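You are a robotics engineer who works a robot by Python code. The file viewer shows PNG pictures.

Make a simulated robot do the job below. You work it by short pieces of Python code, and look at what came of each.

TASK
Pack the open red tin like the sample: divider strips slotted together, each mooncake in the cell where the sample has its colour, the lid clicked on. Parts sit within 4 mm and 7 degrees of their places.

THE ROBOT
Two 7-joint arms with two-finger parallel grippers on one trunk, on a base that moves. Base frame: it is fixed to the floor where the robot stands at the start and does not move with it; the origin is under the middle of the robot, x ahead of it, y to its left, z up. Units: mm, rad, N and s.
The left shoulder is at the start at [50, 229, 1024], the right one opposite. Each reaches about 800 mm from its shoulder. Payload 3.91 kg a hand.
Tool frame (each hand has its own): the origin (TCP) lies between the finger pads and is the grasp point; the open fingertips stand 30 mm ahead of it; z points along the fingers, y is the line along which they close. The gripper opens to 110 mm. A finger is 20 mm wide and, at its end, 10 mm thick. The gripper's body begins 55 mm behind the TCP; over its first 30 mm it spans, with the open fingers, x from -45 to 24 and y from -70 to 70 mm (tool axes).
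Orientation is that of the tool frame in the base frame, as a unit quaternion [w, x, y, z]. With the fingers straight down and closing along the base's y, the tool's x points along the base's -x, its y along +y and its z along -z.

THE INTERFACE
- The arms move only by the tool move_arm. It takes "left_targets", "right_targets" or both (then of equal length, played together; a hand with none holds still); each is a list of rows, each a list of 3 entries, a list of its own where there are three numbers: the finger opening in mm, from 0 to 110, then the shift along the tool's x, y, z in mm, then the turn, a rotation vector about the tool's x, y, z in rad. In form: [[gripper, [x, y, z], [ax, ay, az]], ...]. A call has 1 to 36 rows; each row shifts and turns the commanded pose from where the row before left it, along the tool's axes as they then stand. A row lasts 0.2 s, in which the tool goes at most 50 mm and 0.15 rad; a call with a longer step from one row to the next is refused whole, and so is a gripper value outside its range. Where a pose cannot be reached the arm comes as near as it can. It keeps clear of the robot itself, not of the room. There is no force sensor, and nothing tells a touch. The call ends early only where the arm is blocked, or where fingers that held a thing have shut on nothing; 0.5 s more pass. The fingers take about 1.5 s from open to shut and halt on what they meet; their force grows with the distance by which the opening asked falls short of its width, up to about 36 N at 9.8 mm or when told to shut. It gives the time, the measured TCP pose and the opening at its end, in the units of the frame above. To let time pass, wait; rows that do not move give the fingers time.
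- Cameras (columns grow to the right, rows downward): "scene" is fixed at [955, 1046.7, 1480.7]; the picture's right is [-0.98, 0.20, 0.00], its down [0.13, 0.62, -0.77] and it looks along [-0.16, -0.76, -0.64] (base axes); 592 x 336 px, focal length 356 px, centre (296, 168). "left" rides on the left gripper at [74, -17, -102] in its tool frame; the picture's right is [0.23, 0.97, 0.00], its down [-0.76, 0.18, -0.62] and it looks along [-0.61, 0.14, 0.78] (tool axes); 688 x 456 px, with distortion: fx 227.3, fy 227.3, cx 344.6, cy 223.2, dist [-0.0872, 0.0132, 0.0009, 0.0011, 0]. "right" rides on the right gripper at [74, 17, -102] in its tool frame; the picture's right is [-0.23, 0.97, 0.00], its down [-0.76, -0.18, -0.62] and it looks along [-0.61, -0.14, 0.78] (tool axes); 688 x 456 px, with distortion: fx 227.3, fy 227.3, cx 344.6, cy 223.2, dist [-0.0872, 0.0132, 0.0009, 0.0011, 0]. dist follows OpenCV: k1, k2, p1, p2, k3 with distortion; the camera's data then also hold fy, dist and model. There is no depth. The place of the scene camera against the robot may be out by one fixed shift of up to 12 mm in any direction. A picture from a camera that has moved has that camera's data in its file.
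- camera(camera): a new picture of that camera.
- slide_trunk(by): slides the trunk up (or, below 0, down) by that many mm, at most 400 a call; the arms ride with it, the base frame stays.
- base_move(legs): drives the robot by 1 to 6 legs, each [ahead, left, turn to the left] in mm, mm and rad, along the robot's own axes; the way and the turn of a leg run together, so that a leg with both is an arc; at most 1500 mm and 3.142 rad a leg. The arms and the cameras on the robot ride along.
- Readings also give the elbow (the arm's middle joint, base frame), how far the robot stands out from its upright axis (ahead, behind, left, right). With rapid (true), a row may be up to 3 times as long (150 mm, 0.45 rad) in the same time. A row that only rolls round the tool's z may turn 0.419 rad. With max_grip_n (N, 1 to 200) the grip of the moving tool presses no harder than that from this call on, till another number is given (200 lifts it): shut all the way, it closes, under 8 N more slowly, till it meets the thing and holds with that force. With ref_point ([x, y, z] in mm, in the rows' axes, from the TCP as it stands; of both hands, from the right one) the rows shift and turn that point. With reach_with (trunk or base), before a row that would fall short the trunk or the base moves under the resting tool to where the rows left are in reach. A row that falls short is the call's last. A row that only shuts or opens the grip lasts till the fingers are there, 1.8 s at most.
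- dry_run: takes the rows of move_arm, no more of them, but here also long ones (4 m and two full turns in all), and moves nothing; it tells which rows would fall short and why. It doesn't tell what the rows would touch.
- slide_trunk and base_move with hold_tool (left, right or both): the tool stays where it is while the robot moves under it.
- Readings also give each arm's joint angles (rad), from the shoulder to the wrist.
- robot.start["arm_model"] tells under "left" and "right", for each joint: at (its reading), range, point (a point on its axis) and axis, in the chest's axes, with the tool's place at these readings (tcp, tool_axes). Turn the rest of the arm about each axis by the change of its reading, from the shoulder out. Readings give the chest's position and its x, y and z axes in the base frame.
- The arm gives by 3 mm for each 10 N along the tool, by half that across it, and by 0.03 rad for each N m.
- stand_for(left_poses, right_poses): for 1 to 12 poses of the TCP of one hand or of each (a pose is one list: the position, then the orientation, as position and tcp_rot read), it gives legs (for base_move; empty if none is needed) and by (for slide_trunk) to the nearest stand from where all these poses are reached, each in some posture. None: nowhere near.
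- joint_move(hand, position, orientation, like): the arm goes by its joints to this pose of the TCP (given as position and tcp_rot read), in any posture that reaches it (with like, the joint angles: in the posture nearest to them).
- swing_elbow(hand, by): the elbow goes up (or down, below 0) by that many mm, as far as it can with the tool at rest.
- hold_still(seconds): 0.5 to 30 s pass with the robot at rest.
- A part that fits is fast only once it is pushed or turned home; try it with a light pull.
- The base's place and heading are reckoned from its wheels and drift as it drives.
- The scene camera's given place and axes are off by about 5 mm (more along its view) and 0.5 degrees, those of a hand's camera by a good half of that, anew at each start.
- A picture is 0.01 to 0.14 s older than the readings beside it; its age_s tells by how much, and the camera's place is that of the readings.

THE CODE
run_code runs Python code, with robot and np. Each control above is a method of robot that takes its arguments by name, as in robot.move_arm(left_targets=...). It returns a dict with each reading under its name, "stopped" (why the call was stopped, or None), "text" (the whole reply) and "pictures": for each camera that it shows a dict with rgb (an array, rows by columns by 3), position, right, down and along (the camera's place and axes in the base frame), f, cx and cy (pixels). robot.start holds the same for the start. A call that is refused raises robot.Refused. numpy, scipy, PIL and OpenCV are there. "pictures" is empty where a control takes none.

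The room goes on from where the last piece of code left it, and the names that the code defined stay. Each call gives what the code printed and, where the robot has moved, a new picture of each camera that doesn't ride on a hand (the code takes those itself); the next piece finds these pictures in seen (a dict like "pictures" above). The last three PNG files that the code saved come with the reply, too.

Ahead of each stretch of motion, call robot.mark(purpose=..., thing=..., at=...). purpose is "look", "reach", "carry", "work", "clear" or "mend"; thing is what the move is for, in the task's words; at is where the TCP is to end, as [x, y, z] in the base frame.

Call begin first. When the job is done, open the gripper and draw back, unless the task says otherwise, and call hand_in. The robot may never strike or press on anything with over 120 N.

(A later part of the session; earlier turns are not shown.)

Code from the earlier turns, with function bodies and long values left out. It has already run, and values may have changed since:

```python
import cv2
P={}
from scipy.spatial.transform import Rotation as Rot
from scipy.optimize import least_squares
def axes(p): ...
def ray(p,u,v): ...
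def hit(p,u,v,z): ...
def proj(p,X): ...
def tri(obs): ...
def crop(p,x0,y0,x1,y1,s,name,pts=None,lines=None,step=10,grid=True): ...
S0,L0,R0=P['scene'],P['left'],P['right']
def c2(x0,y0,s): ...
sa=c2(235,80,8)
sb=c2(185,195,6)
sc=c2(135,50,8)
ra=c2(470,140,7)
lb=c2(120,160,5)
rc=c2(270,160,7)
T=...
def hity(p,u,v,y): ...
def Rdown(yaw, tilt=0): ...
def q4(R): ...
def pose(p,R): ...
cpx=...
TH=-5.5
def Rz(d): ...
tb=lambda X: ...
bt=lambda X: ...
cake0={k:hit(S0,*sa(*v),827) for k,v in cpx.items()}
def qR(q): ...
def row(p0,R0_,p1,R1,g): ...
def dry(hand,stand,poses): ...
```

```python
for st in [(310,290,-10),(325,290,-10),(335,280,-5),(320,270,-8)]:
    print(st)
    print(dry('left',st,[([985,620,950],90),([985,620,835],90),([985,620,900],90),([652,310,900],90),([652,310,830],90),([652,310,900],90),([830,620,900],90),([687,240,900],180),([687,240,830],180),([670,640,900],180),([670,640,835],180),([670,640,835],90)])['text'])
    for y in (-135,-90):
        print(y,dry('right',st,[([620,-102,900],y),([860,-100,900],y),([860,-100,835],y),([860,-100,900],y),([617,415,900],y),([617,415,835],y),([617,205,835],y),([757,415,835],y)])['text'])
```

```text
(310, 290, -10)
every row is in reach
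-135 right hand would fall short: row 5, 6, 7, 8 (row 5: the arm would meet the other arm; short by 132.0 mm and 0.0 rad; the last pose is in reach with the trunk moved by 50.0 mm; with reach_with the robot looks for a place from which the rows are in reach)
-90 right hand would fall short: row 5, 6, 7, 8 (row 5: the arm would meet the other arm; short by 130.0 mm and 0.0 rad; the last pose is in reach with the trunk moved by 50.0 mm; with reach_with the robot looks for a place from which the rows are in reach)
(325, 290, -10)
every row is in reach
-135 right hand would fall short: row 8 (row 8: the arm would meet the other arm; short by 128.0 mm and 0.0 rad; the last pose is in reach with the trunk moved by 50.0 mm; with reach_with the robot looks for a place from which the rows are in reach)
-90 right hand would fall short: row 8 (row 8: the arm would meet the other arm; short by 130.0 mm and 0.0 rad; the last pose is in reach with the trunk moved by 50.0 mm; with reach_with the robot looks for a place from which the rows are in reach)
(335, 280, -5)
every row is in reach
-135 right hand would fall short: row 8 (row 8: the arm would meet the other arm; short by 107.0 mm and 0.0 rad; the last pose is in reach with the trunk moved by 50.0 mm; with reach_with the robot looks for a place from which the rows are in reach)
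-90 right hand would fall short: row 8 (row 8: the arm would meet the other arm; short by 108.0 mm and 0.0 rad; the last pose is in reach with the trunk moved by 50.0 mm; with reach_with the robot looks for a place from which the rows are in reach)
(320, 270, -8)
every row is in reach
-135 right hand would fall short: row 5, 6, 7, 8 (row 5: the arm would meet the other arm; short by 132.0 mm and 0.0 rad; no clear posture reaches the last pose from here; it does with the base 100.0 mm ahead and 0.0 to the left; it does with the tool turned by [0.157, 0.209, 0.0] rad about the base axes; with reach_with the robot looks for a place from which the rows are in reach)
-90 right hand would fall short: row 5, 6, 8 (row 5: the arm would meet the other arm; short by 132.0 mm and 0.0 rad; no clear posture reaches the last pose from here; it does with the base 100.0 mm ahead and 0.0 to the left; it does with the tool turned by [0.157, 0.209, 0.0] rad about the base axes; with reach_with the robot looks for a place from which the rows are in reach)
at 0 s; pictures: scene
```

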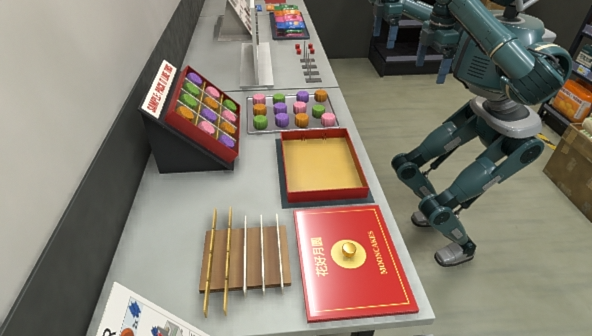

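```python
goal=bt([328,285,0]); th=np.radians(-15.5)
V=np.array([[np.sin(th),-(1-np.cos(th))],[1-np.cos(th),np.sin(th)]])/th
leg=np.linalg.solve(V,goal[:2]); print(goal,leg)
robot.mark(purpose='reach',thing='divider strips',at=[float(a) for a in goal+Rz(-15.5).apply([378,173,1070])])
r=robot.base_move(legs=[[float(leg[0]),float(leg[1]),float(th)]]); print(r['text']); last=r
PICS=[]
def snap(c,name=None,s=2):
    r=robot.camera(camera=c); p=r['pictures'][c]; p['cam']=c; p['id']=len(PICS); p['rd']={k:v for k,v in last.items() if k not in('pictures','text')}; PICS.append(p)
    if name: crop(p,0,0,p['rgb'].shape[1],p['rgb'].shape[0] if c=='scene' else 340,s,name,step=20)
    return p
L1=snap('left','a.png',2.5);R1=snap('right','b.png',2.5);S1=snap('scene')
print({k:v for k,v in S1.items() if k not in('rgb','rd')})
```

```text
[353.8 252.3   0. ] [317.5 298.6]
time: 3.3
left_position: [771.9, 318.8, 1068.5]
left_tcp_rot: [0.0, 0.138, 0.99, 0.001]
left_width: 110.0
left_joint angles: [1.963, 0.724, -1.279, 1.813, -1.114, 2.011, -1.904]
left_elbow: [737.9, 584.0, 1120.5]
right_position: [719.6, 44.2, 1063.3]
right_tcp_rot: [0.0, 0.138, 0.99, 0.0]
right_width: 110.1
right_joint angles: [1.894, 0.494, -1.234, 1.67, -1.204, 2.011, -1.834]
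right_elbow: [565.1, -177.0, 1119.1]
trunk travel left (down, up): [-244.0, 259.0]
robot x, y, heading: [364.6, 259.4, -0.27]
stands out: [448.0, 295.0, 488.0, 427.0]
chest position: [359.6, 254.5, 1023.4]
chest axes: [[0.9622, -0.2725, 0.0002], [0.2725, 0.9622, 0.0001], [-0.0002, 0.0, 1.0]]
{'position': array([ 955. , 1046.7, 1480.7]), 'right': array([-1. ,  0.2,  0. ]), 'down': array([ 0.1,  0.6, -0.8]), 'along': array([-0.2, -0.8, -0.6]), 'f': 356.0, 'cx': 296.0, 'cy': 168.0, 'age_s': 0.125, 'cam': 'scene', 'id': 2}
at 3 s; pictures: scene, a.png, b.png
```

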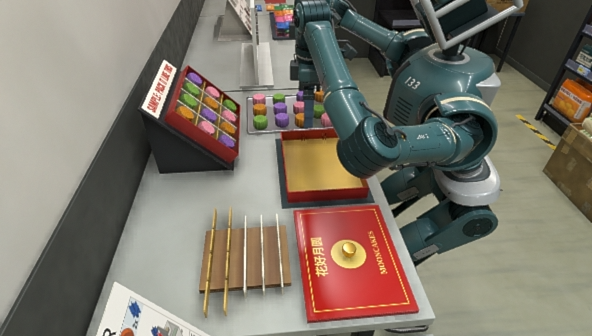

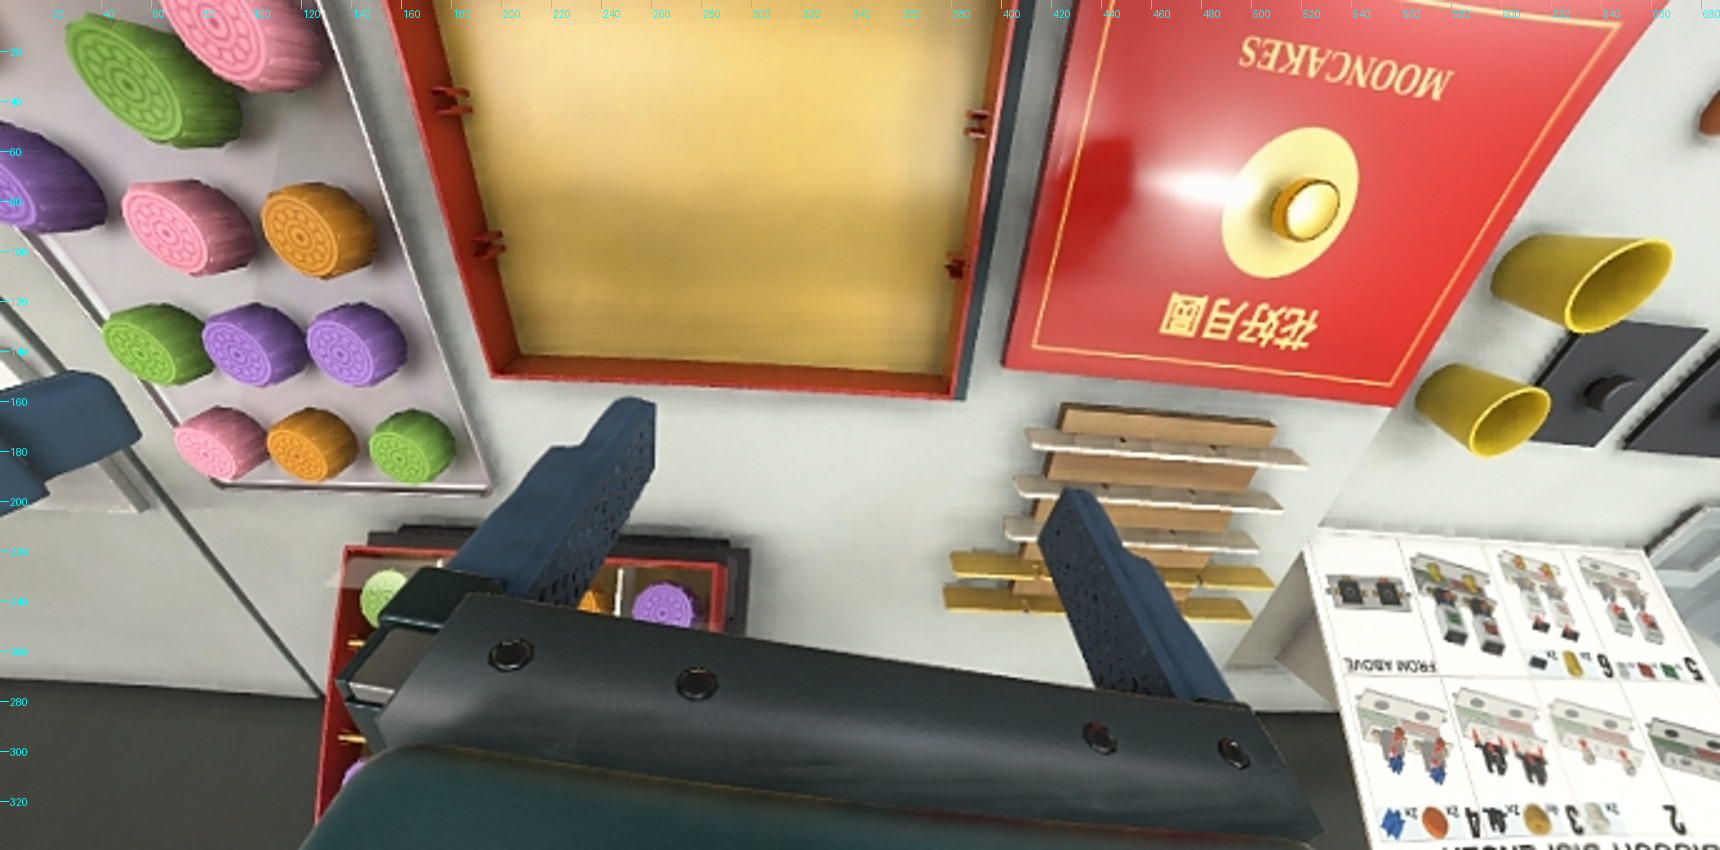

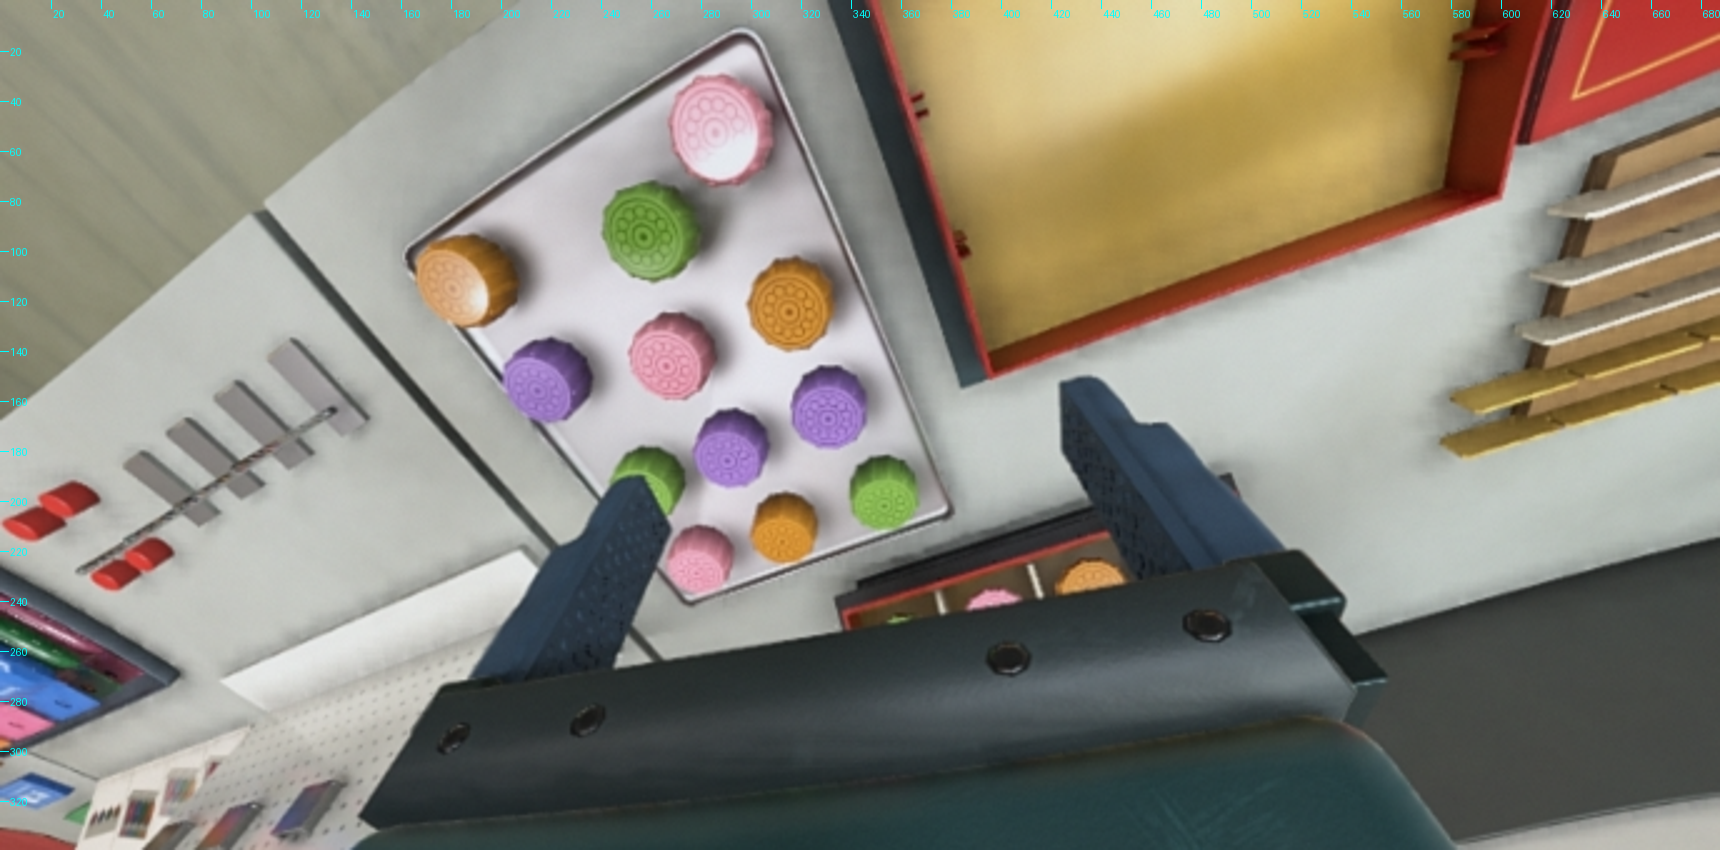

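```python
def snap(c,name=None,s=2.5,n=4):
    ims=[]
    for i in range(n):
        r=robot.camera(camera=c); p=r['pictures'][c]; ims.append(p['rgb'].astype(float))
    p=dict(p); p['rgb']=np.clip(np.mean(ims[1:] if n>1 else ims,0)+.5,0,255).astype(np.uint8)
    p['cam']=c; p['id']=len(PICS); p['rd']={k:v for k,v in last.items() if k not in('pictures','text')}; PICS.append(p)
    if name: crop(p,0,0,p['rgb'].shape[1],p['rgb'].shape[0] if c=='scene' else 320,s,name,step=20)
    return p
r=robot.camera(camera='left'); print(r['text'])
a=L1; L1=snap('left');R1=snap('right'); print(a['position'],L1['position'],np.abs(a['rgb'].astype(float)-L1['rgb']).mean())
crop(L1,20,0,220,200,6,'a.png')
crop(L1,360,20,560,170,7,'b.png')
crop(L1,365,150,535,260,9,'c.png')
```

```text
taken
[ 697.1  323.2 1171.7] [ 697.1  323.2 1171.7] 1.620874345505236
at 3 s; pictures: a.png, b.png, c.png
```

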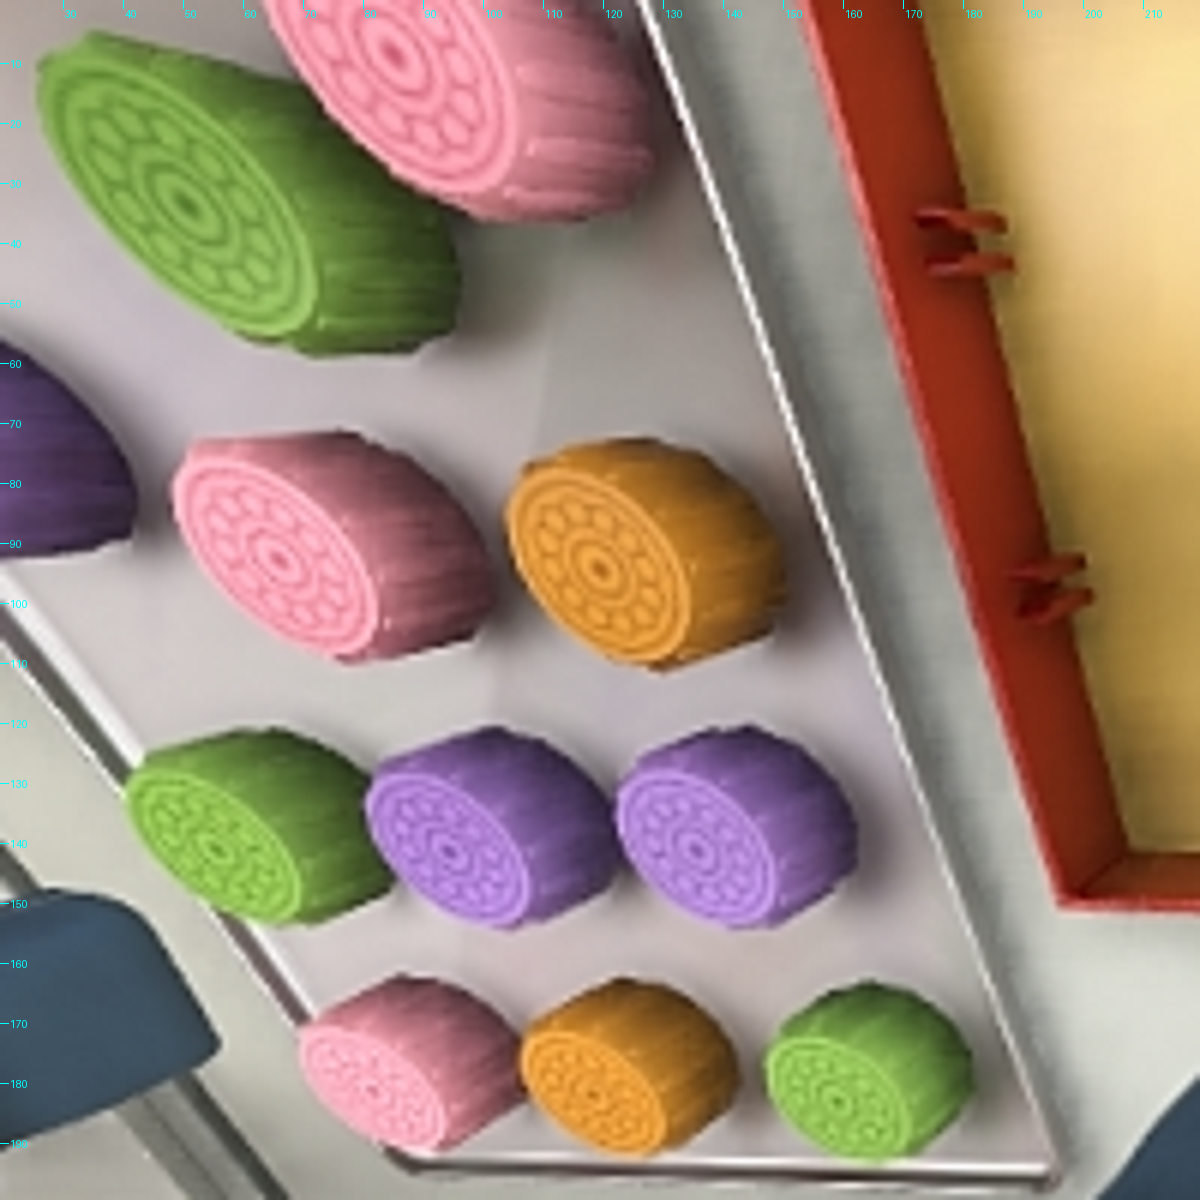

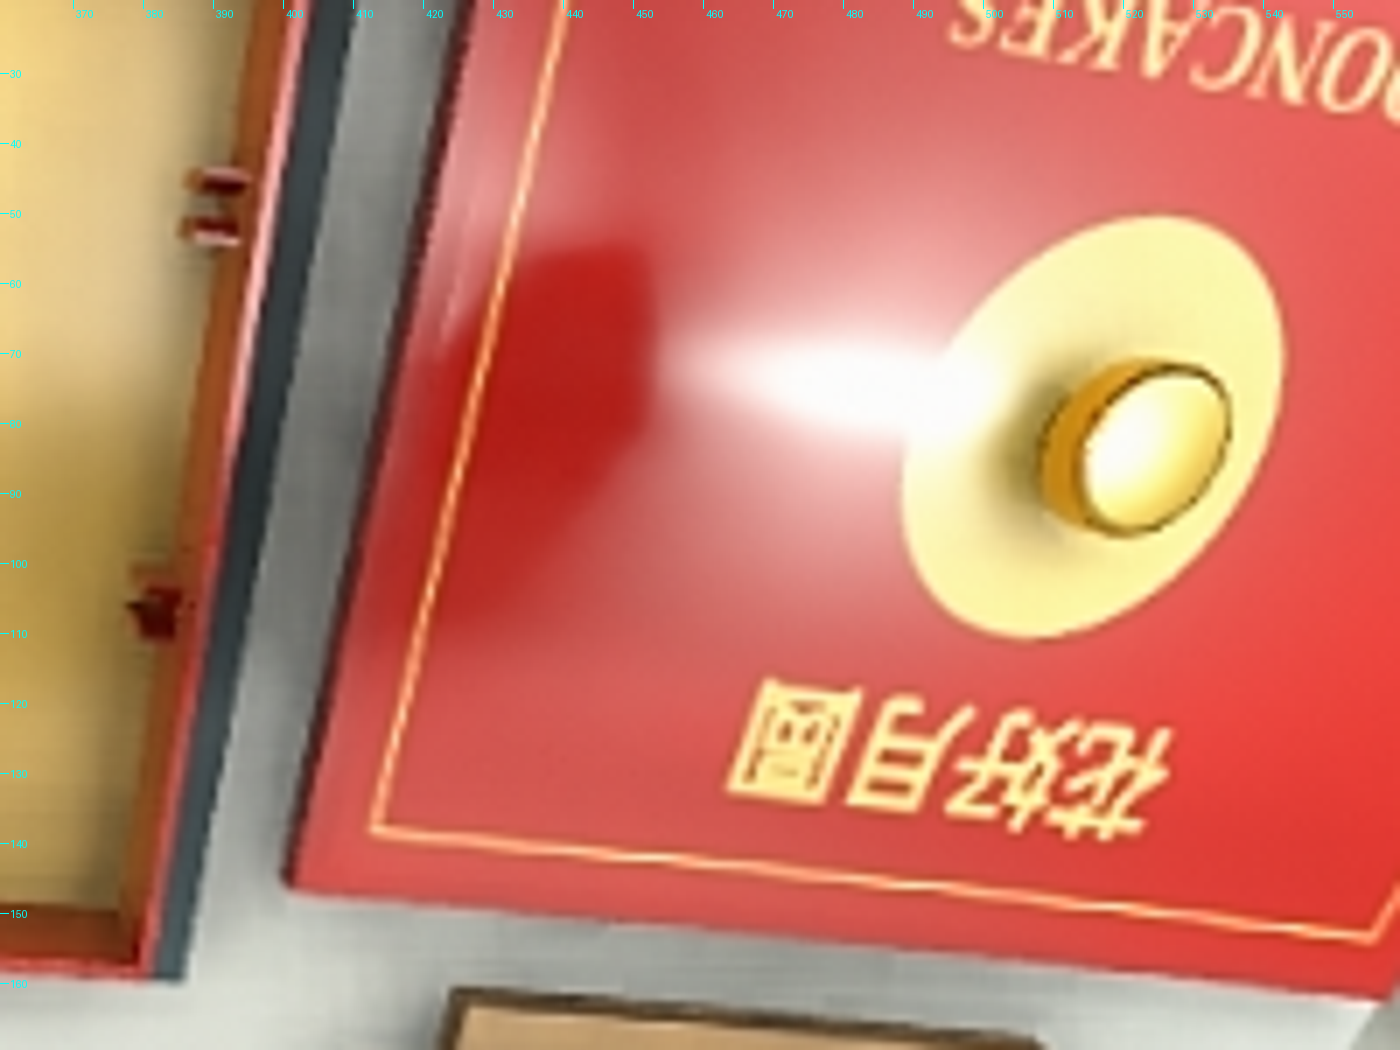

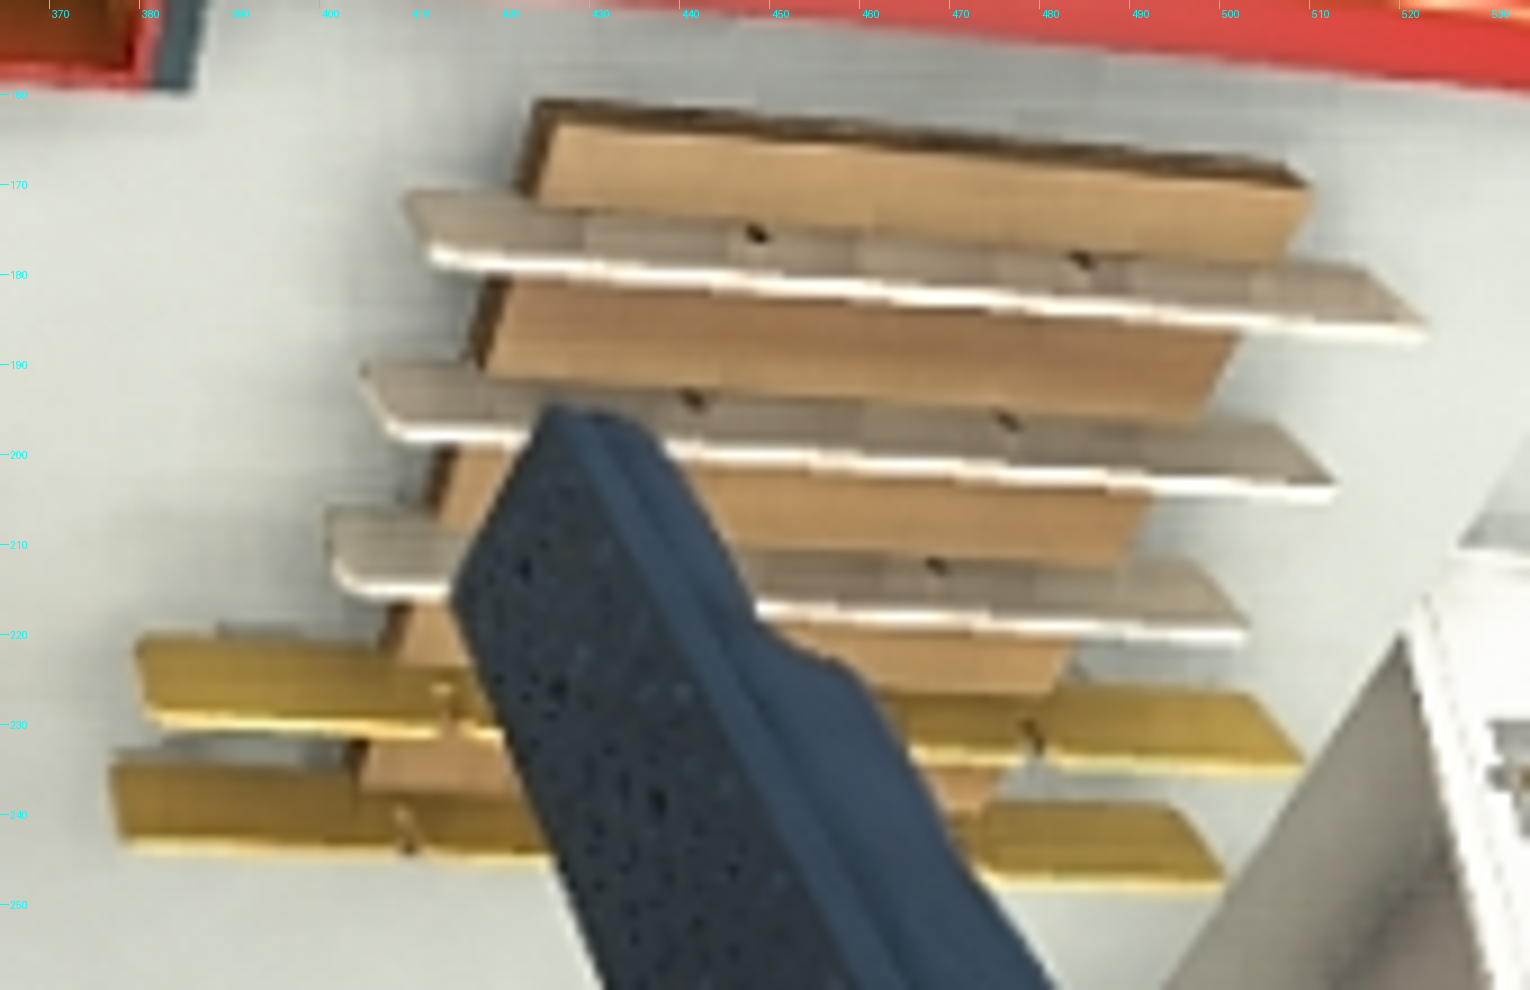

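```python
crop(R1,160,20,410,245,5,'a.png')
crop(R1,560,0,688,190,6,'b.png')
```

```text
at 3 s; pictures: a.png, b.png
```

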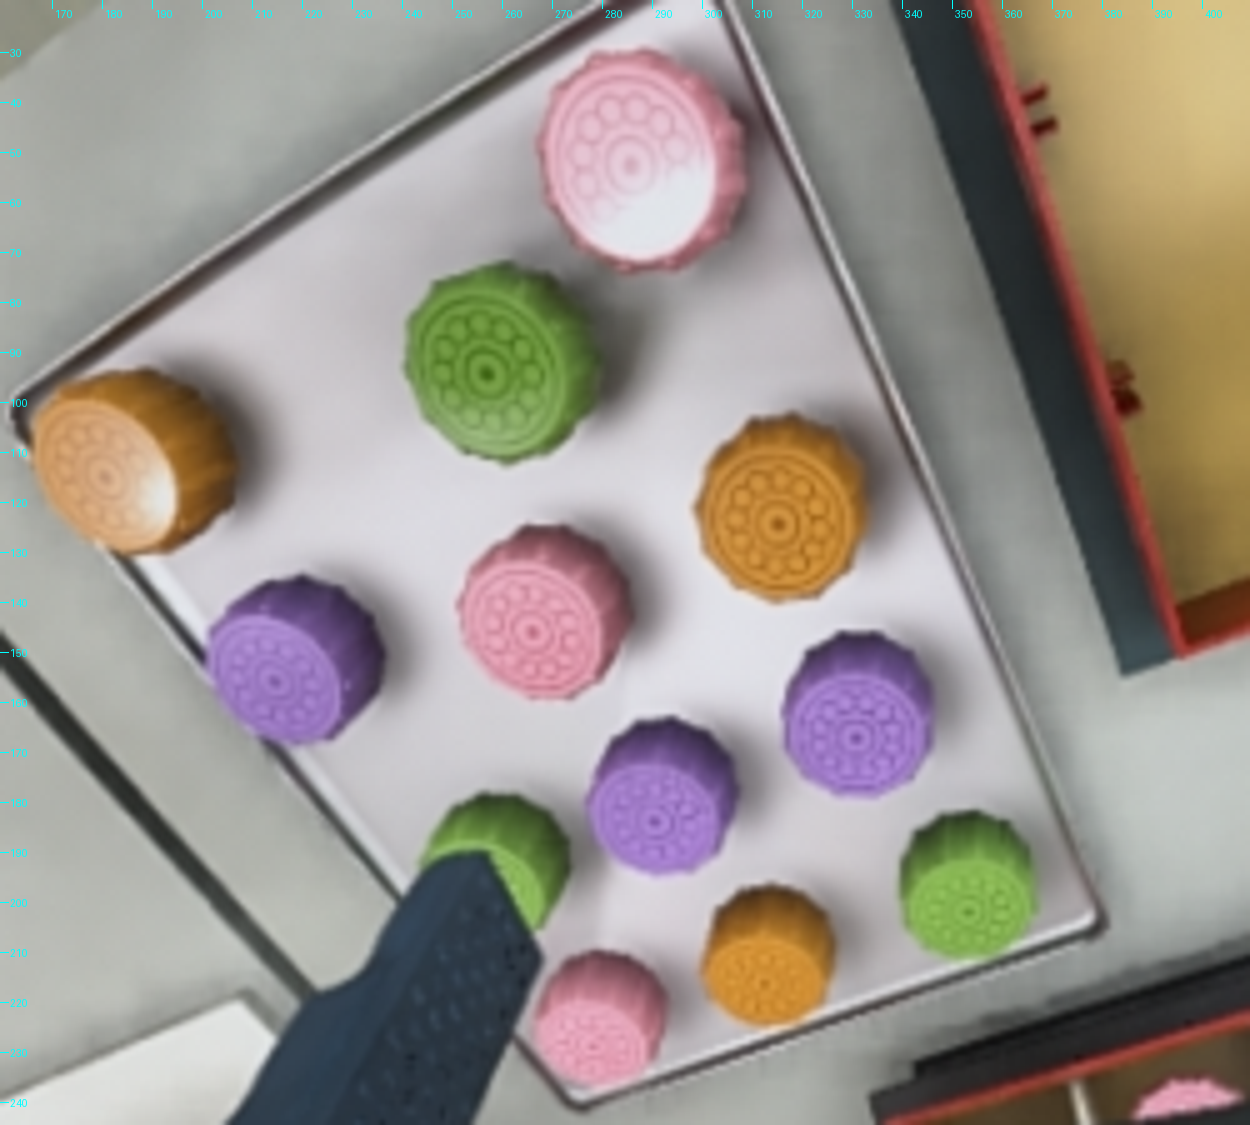

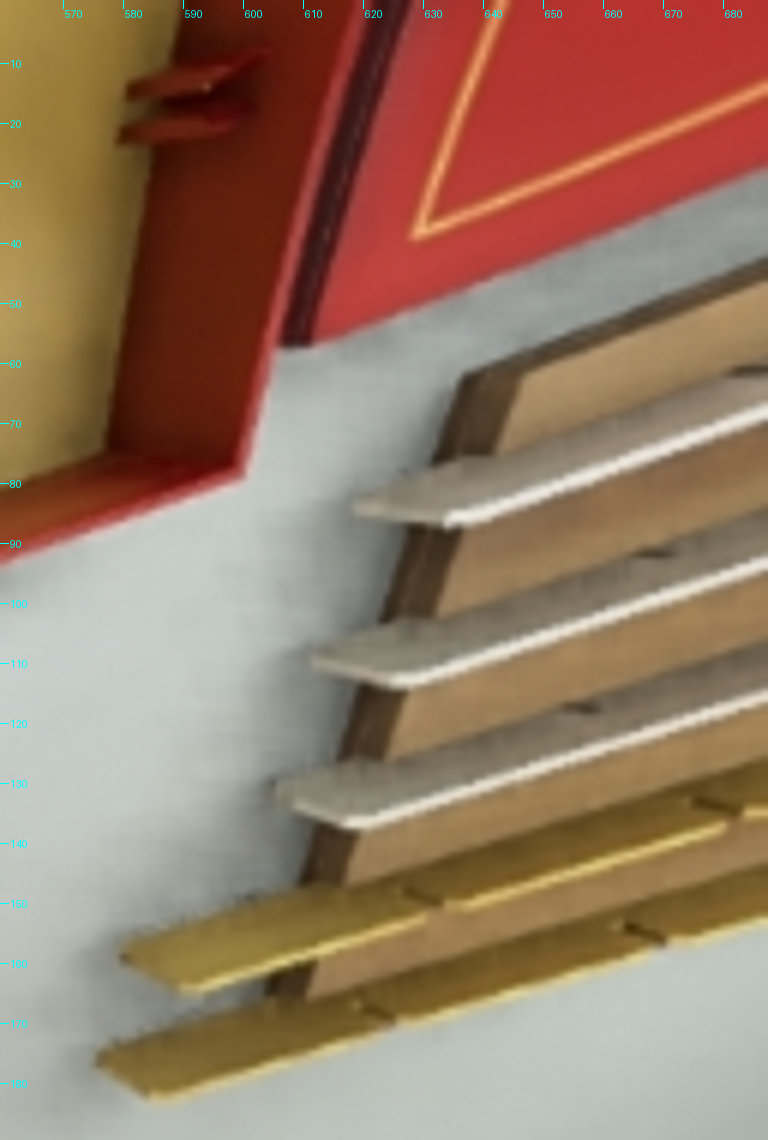

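```python
for p,c,i in((S0,'scene','S0'),(L0,'left','L0'),(R0,'right','R0')): p['cam']=c;p['id']=i;p['old']=True
la1=c2(20,0,6);lb1=c2(360,20,7);lc1=c2(365,150,9);ra1=c2(160,20,5);rb1=c2(560,0,6)
PAR={};PRI={}
def par(n,v,s=None):
    PAR[n]=np.atleast_1d(np.array(v,float))
    if s is not None: PRI[n]=(PAR[n].copy(),np.ones(len(PAR[n]))*np.array(s,float))
par('m_left',np.zeros(6),[2.5]*3+[.25]*3);par('m_right',np.zeros(6),[2.5]*3+[.25]*3);par('m_scene',np.zeros(6),[15]*3+[.8]*3)
par('odo',np.zeros(3),[15,15,1])
for k,v in cake0.items(): par('c'+k,v[:2],50)
par('cz',827,30)
par('tin',[714,243,-5.5],[50,50,5]);par('tind',[109,144,834,796,3],[10,10,30,30,1])
par('lid',[725,575,-5.5],[50,50,5]);par('lidd',[114,149,805,100,135],[20,20,30,20,20])
par('rack',[965,532,-5.5],[50,50,5]);par('rackd',[40,824,104,139,70,803,100,80],[5,30,10,10,5,30,20,20])
for i in range(5): par('so%d'%i,[0,0],[.5,2])
def fr(f,a,b,z):
    t=np.radians(f[2]);return np.array([f[0]+a*np.cos(t)-b*np.sin(t),f[1]+a*np.sin(t)+b*np.cos(t),z])
def pt(k,Q=None):
    Q=Q or PAR
    t=k[0]
    if callable(t): return t(Q)
    if t=='cake': return np.r_[Q['c'+k[1]],Q['cz']]
    if t=='tintop': d=Q['tind'];return fr(Q['tin'],k[1]*d[0],k[2]*d[1],d[2])
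    if t=='tinfloor': d=Q['tind'];return fr(Q['tin'],k[1]*(d[0]-d[4]),k[2]*(d[1]-d[4]),d[3])
    if t=='lidtop': d=Q['lidd'];return fr(Q['lid'],k[1]*d[0],k[2]*d[1],d[2])
    if t=='lidline': d=Q['lidd'];return fr(Q['lid'],k[1]*d[3],k[2]*d[4],d[2])
    if t=='send': d=Q['rackd'];o=Q['so%d'%k[1]];return fr(Q['rack'],(k[1]-2)*d[0]+o[0],o[1]+k[2]*(d[2] if k[1]<3 else d[3]),d[1])
    if t=='slot': d=Q['rackd'];o=Q['so%d'%k[1]];return fr(Q['rack'],(k[1]-2)*d[0]+o[0],o[1]+k[2]*d[4],d[1])
    if t=='rack': d=Q['rackd'];return fr(Q['rack'],k[1]*d[6],k[2]*d[7],d[5])
    if t=='free': return Q['f'+k[1]]
def cor(p,Q=None):
    Q=Q or PAR
    if 'A' not in p: p['A']=axes(p)
    A=p['A'];o=np.array(p['position'],float);m=Q['m_'+p['cam']]
    n='n%s'%p['id']
    if n in Q:
        e=Q[n];A=A@cv2.Rodrigues(np.radians(e[3:]))[0].T;o=o+e[:3]
    o=o+A.T@m[:3];A=cv2.Rodrigues(np.radians(m[3:]))[0]@A
    if p.get('old') and p['cam']!='scene':
        d=Q['odo'];M=cv2.Rodrigues(np.array([0,0,np.radians(d[2])]))[0];o=M@o+[d[0],d[1],0];A=A@M.T
    q=dict(p);q['position']=o;q['right'],q['down'],q['along']=A;q['A']=A;return q
OBS=[];LOBS=[]
def ob(p,k,uv,s=.5):
    if p['cam']!='scene' and 'n%s'%p['id'] not in PAR: par('n%s'%p['id'],np.zeros(6),[1]*3+[.12]*3)
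    OBS.append((p,k,np.array(uv,float),s))
def solve(show=True,thr=1.2):
    names=list(PAR);ix=np.cumsum([0]+[len(PAR[n]) for n in names])
    un=lambda x:{n:x[ix[i]:ix[i+1]] for i,n in enumerate(names)}
    G={}
    for o in OBS: G.setdefault(o[0]['id'],[]).append(o)
    def f(x):
        Q=un(x);res=[];C={}
        for i,g in G.items():
            C[i]=cor(g[0][0],Q)
            res.append(((proj(C[i],[pt(o[1],Q) for o in g])-[o[2] for o in g])/np.array([o[3] for o in g])[:,None]).ravel())
        for p,ka,kb,rays,s in LOBS:
            if p['id'] not in C: C[p['id']]=cor(p,Q)
            c=C[p['id']];n=np.cross(pt(ka,Q)-c['position'],pt(kb,Q)-c['position']);n=c['A']@n/np.linalg.norm(n)
            res.append(rays@n*p['f']/s)
        for n,(v,s) in PRI.items(): res.append((Q[n]-v)/s)
        return np.concatenate(res)
    r=least_squares(f,np.concatenate([PAR[n] for n in names]),loss='soft_l1',f_scale=2,max_nfev=25)
    PAR.update({k:v.copy() for k,v in un(r.x).items()})
    global SD
    SD=un(np.sqrt(np.diag(np.linalg.pinv(r.jac.T@r.jac))))
    print('cost',round(r.cost,1),len(r.fun))
    for p,k,uv,s in OBS:
        e=proj(cor(p),pt(k))[0]-uv
        if np.linalg.norm(e)>thr and show: print(p['id'],k,e)
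def showp(*ns):
    for n in ns: print(n,np.round(PAR[n],2).tolist(),'+-',np.round(SD[n],2).tolist())
for k,v in cpx.items(): ob(S0,('cake',k),sa(*v),.6)
for k,v in {'p3':(396,55),'g2':(186,204),'p2':(277,560),'o3':(600,567),'g1':(216,850),'v2':(449,852),'v3':(698,850),'p1':(375,1090),'o2':(593,1094),'g3':(838,1101)}.items(): ob(L1,('cake',k),la1(*v),.3)
for k,v in {'p3':(631,165),'g2':(487,373),'p2':(533,632),'o3':(778,524),'o1':(105,477),'v1':(275,681),'v2':(655,821),'v3':(856,738),'p1':(594,1046),'o2':(765,984),'g3':(968,912)}.items(): ob(R1,('cake',k),ra1(*v),.3)
for k,v in {'o1':(502,474),'p3':(1154,412),'g2':(928,505)}.items(): ob(R0,('cake',k),rc(*v),.3)
for k,v in {'o1':(143,218),'p3':(612,340)}.items(): ob(L0,('cake',k),lb(*v),.6)
for k,v in {(-1,1):(1072,858),(-1,-1):(893,386),(1,1):(422,902),(1,-1):(364,414)}.items(): ob(S0,('tintop',*k),sa(*v))
ob(S0,('tinfloor',1,-1),sa(381,486));ob(S0,('tinfloor',-1,-1),sa(880,459))
ob(R0,('tintop',-1,1),ra(1190,298),.8);ob(L0,('tintop',-1,1),lb(1497,487));ob(L0,('tintop',-1,-1),lb(838,320));ob(R0,('tintop',1,1),ra(775,853));ob(R0,('tinfloor',1,1),ra(699,776))
ob(L1,('tintop',1,-1),la1(1060,910));ob(L1,('tinfloor',1,-1),la1(1133,851));ob(L1,('tintop',1,1),lc1(147,93));ob(L1,('tinfloor',1,1),lb1(121,911))
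ob(R1,('tintop',1,-1),ra1(1178,659));ob(R1,('tinfloor',1,-1),ra1(1172,608),1.5);ob(R1,('tintop',1,1),rb1(243,477));ob(R1,('tinfloor',1,1),rb1(106,452))
ob(S0,('lidline',-1,-1),sb(1135,86));ob(S0,('lidline',-1,1),sb(1345,648));ob(S0,('lidtop',1,-1),sb(650,90));ob(S0,('lidtop',-1,-1),sb(1160,59));ob(S0,('lidtop',-1,1),sb(1405,688));ob(S0,('lidtop',1,1),sb(735,752))
ob(R0,('lidline',-1,-1),ra(1280,217));ob(R0,('lidline',1,-1),ra(893,723));ob(R1,('lidline',1,-1),rb1(418,235));ob(R1,('lidtop',1,-1),rb1(311,345))
ob(L1,('lidline',1,-1),lb1(376,829));ob(L1,('lidline',1,1),lb1(1372,938));ob(L1,('lidtop',1,-1),lb1(294,890));ob(L1,('lidtop',1,1),lb1(1388,1002));ob(L1,('lidline',-1,1),(1620/2.5-.5,24/2.5-.5),.8)
for k,v in {(0,-1):(551,113),(0,1):(586,563),(1,-1):(457,119),(1,1):(472,569),(2,-1):(363,123),(3,-1):(273,69),(4,-1):(181,76),(3,1):(236,693),(4,1):(116,700)}.items(): ob(S0,('send',*k),sb(*v),.8)
for k,v in {(0,-1):(866,877),(0,1):(1410,818),(1,-1):(810,948),(1,1):(1330,885),(2,-1):(760,1011),(3,-1):(628,1079),(3,1):(1274,1003),(4,1):(1205,1058)}.items(): ob(R0,('send',*k),ra(*v),.8)
for k,v in {(0,-1):(431,255),(0,1):(1428,332),(1,-1):(392,431),(1,1):(1337,491),(2,-1):(350,589),(2,1):(1250,635),(3,-1):(150,720),(3,1):(1304,768),(4,-1):(120,848),(4,1):(1226,884)}.items(): ob(L1,('send',*k),lc1(*v))
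for k,v in {(3,-1):(452,735),(3,1):(1040,759),(4,-1):(412,858)}.items(): ob(L1,('slot',*k),lc1(*v))
for k,v in {(0,-1):(448,521),(1,-1):(398,682),(2,-1):(350,824),(3,-1):(188,990),(4,-1):(155,1098)}.items(): ob(R1,('send',*k),rb1(*v),.8)
for k,v in {(3,-1):(438,910),(3,0):(738,817),(4,-1):(392,1024),(4,0):(664,942)}.items(): ob(R1,('slot',*k),rb1(*v),.8)
ob(L1,('rack',-1,-1),lc1(556,124));ob(L1,('rack',-1,1),lc1(1312,187));ob(R1,('rack',-1,-1),rb1(524,374));ob(R0,('rack',-1,1),ra(1326,749))
for k,v in {(-1,1):(637,526),(-1,-1):(604,182),(1,-1):(127,215),(1,1):(84,571)}.items(): ob(S0,('rack',*k),sb(*v))
solve();showp('m_left','m_right','m_scene','odo','cz','tin','tind','lid','lidd','rack','rackd','so0','so1','so2','so3','so4')
```

```text
cost 30.7 345
L0 ('cake', 'p3') [-1.8 -0.6]
m_left [0.35, -2.96, -2.45, 0.06, -0.31, -0.17] +- [2.11, 2.27, 2.13, 0.14, 0.17, 0.17]
m_right [0.99, 2.79, 2.37, 0.14, 0.0, -0.13] +- [2.2, 2.28, 2.14, 0.16, 0.15, 0.17]
m_scene [-6.55, -0.03, 0.51, 0.13, -0.54, -0.02] +- [4.77, 4.34, 8.82, 0.14, 0.22, 0.2]
odo [-3.03, 2.68, -0.33] +- [3.87, 2.94, 0.16]
cz [827.95] +- [3.89]
tin [713.17, 243.45, -6.39] +- [2.37, 2.11, 0.22]
tind [109.27, 145.37, 833.55, 798.75, 3.11] +- [1.12, 1.43, 3.85, 4.21, 0.57]
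lid [733.75, 573.92, -6.41] +- [2.7, 4.01, 0.22]
lidd [113.31, 148.87, 804.35, 97.63, 132.77] +- [1.18, 1.5, 4.11, 1.0, 1.36]
rack [965.93, 529.47, -6.26] +- [3.81, 3.77, 0.23]
rackd [38.83, 824.17, 105.16, 140.71, 71.2, 804.56, 97.63, 80.42] +- [0.45, 3.98, 1.09, 1.44, 0.89, 4.14, 1.03, 0.89]
so0 [-0.01, -0.36] +- [0.45, 0.69]
so1 [0.06, 0.47] +- [0.41, 0.68]
so2 [0.17, 0.47] +- [0.43, 0.76]
so3 [0.15, 0.31] +- [0.41, 0.64]
so4 [-0.06, 0.11] +- [0.45, 0.71]
at 3 s; pictures: none, as the robot has not moved
```

```python
def nomcam(c):
    s=1 if c=='left' else -1
    p0=L0 if c=='left' else R0
    pos=np.array([74,-17*s,-102.]); al=np.array([-0.607,0.141*s,0.782]); ri=np.array([0.226*s,0.974,0]); ri-=al*(ri@al)/(al@al)
    al/=np.linalg.norm(al);ri/=np.linalg.norm(ri)
    q={k:p0[k] for k in('f','fy','cx','cy','dist')};q.update(position=pos,right=ri,down=np.cross(al,ri),along=al,cam=c,id='T'+c);return q
TC={c:nomcam(c) for c in('left','right')}
for c,p,n in(('left',L0,'a.png'),('right',R1,'b.png')):
    q=dict(TC[c]);q['rgb']=p['rgb']
    crop(q,200,135,480,260,5.5,n,pts=[[x,y,30] for x in(-10,0,10) for y in(-55,55,65,-65)])
for p in (L0,L1,R0,R1):
    c=p['cam'];rd=p.get('rd',robot.start);R=qR(rd[c+'_tcp_rot']);print(c,R.inv().apply(p['position']-rd[c+'_position']),np.round(R.inv().apply(axes(p)),3).tolist())
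```

```text
left [  71.7  -17.2 -102.3] [[0.226, 0.974, 0.002], [-0.763, 0.179, -0.622], [-0.606, 0.139, 0.783]]
left [  73.2  -16.  -103.2] [[0.229, 0.974, 0.003], [-0.761, 0.18, -0.623], [-0.607, 0.14, 0.782]]
right [  74.2   14.9 -100.6] [[-0.224, 0.975, 0.001], [-0.763, -0.174, -0.623], [-0.607, -0.141, 0.782]]
right [  74.9   17.9 -103. ] [[-0.227, 0.974, -0.0], [-0.761, -0.177, -0.624], [-0.608, -0.141, 0.781]]
at 3 s; pictures: a.png, b.png
```

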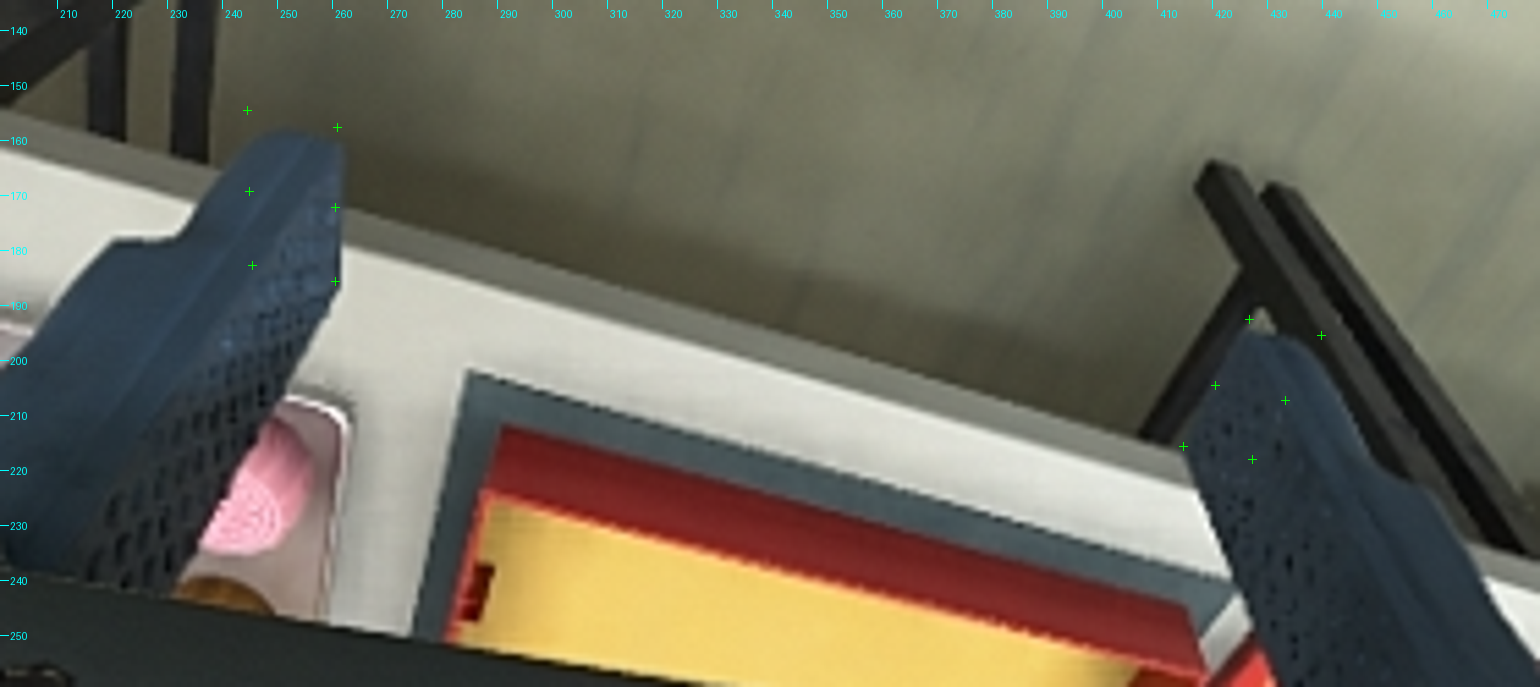

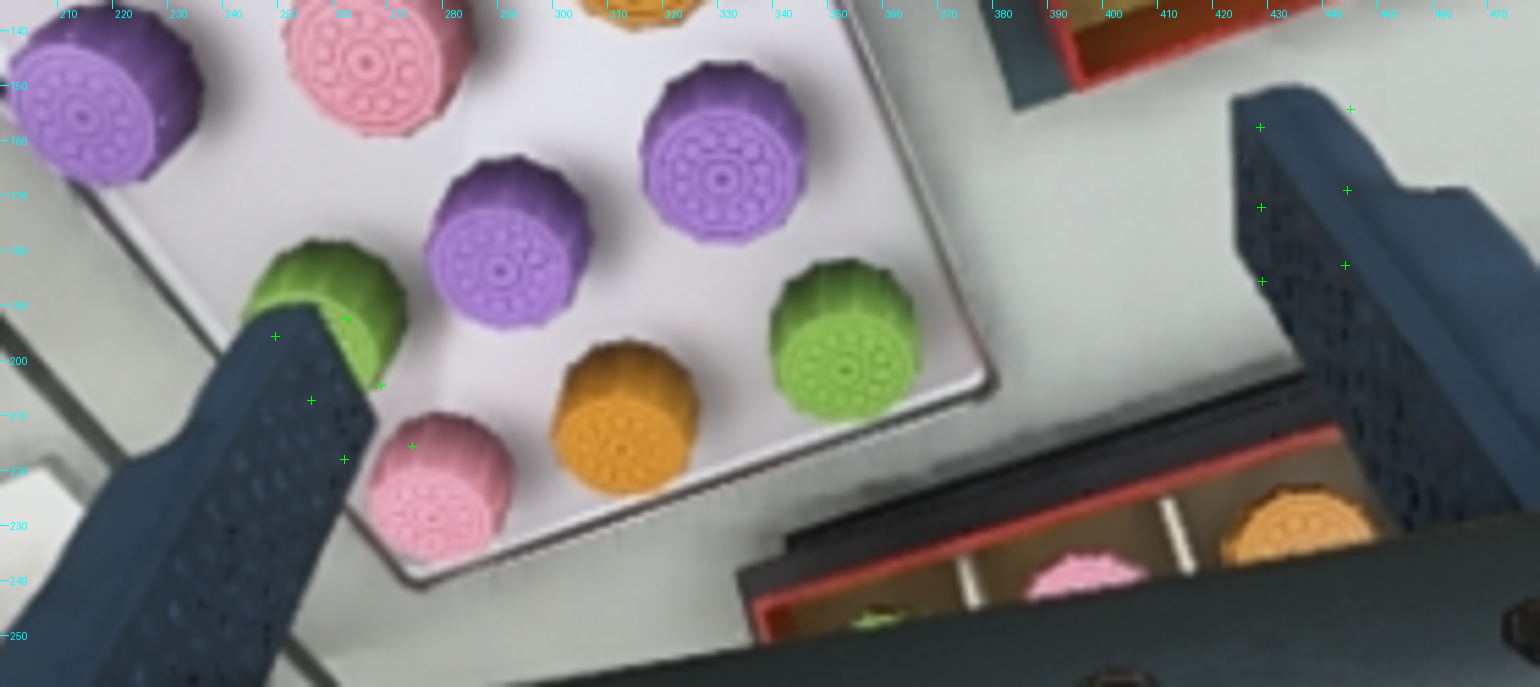

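```python
print(np.linalg.norm(L0['position']-R0['position']),np.linalg.norm(L1['position']-R1['position']))
print(axes(L0)@(R0['position']-L0['position']),axes(L1)@(R1['position']-L1['position']))
print(np.round(np.degrees(Rot.from_matrix(axes(L1).T@axes(L0)).as_rotvec()),2).tolist(),np.round(np.degrees(Rot.from_matrix(axes(R1).T@axes(R0)).as_rotvec()),2).tolist())
ft=c2(200,135,5.5)
par('fing',[10,55,30],[.4,.2,.5])
def fk(sx,sy): return (lambda Q:Q['fing']*[sx,sy,1],'fing',sx,sy)
for k,v in {(1,-1):(345,143),(-1,-1):(341,286),(1,1):(1244,330),(-1,1):(1185,452)}.items(): OBS.append((TC['left'],fk(*k),np.array(ft(*v)),.4))
for k,v in {(1,1):(1230,99),(-1,1):(1235,250),(1,-1):(316,303),(-1,-1):(378,420)}.items(): OBS.append((TC['right'],fk(*k),np.array(ft(*v)),.4))
solve(thr=.9);showp('fing','m_left','m_right','m_scene','odo','cz','tin','tind','lid','lidd','rack','rackd')
crop(L1,160,20,220,115,10,'a.png',step=5);crop(R1,565,0,625,35,18,'b.png',step=5);crop(R0,570,190,620,245,16,'c.png',step=5)
```

```text
245.39117751052095 245.4465522267526
[-243.   -29.5  -16.5] [-243.1  -29.6  -16.4]
[0.01, 0.05, -15.74] [0.04, -0.12, -15.92]
cost 37.8 364
L0 ('cake', 'p3') [-1.8 -0.7]
4 ('tinfloor', 1, -1) [-0.9  0. ]
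fing [9.48, 55.01, 30.04] +- [0.12, 0.19, 0.48]
m_left [-1.09, -0.94, -1.56, 0.03, -0.27, -0.14] +- [0.44, 0.5, 0.73, 0.14, 0.14, 0.1]
m_right [3.94, 2.39, 1.52, 0.19, 0.05, -0.18] +- [0.39, 0.53, 0.72, 0.15, 0.13, 0.1]
m_scene [-6.97, -4.31, 11.9, 0.13, -0.57, -0.05] +- [3.66, 3.1, 5.36, 0.14, 0.19, 0.17]
odo [2.25, 4.94, -0.33] +- [2.46, 2.41, 0.16]
cz [833.33] +- [2.04]
tin [714.1, 243.34, -6.42] +- [1.13, 0.99, 0.16]
tind [107.74, 143.31, 838.74, 804.45, 3.07] +- [0.71, 0.84, 2.08, 2.37, 0.56]
lid [734.67, 569.2, -6.46] +- [1.4, 2.21, 0.16]
lidd [111.74, 146.8, 809.88, 96.28, 130.95] +- [0.78, 0.97, 2.3, 0.64, 0.9]
rack [963.56, 525.15, -6.31] +- [2.14, 2.06, 0.18]
rackd [38.28, 829.45, 103.66, 138.71, 70.19, 810.07, 96.26, 79.3] +- [0.33, 2.26, 0.72, 0.94, 0.7, 2.38, 0.7, 0.63]
at 3 s; pictures: a.png, b.png, c.png
```

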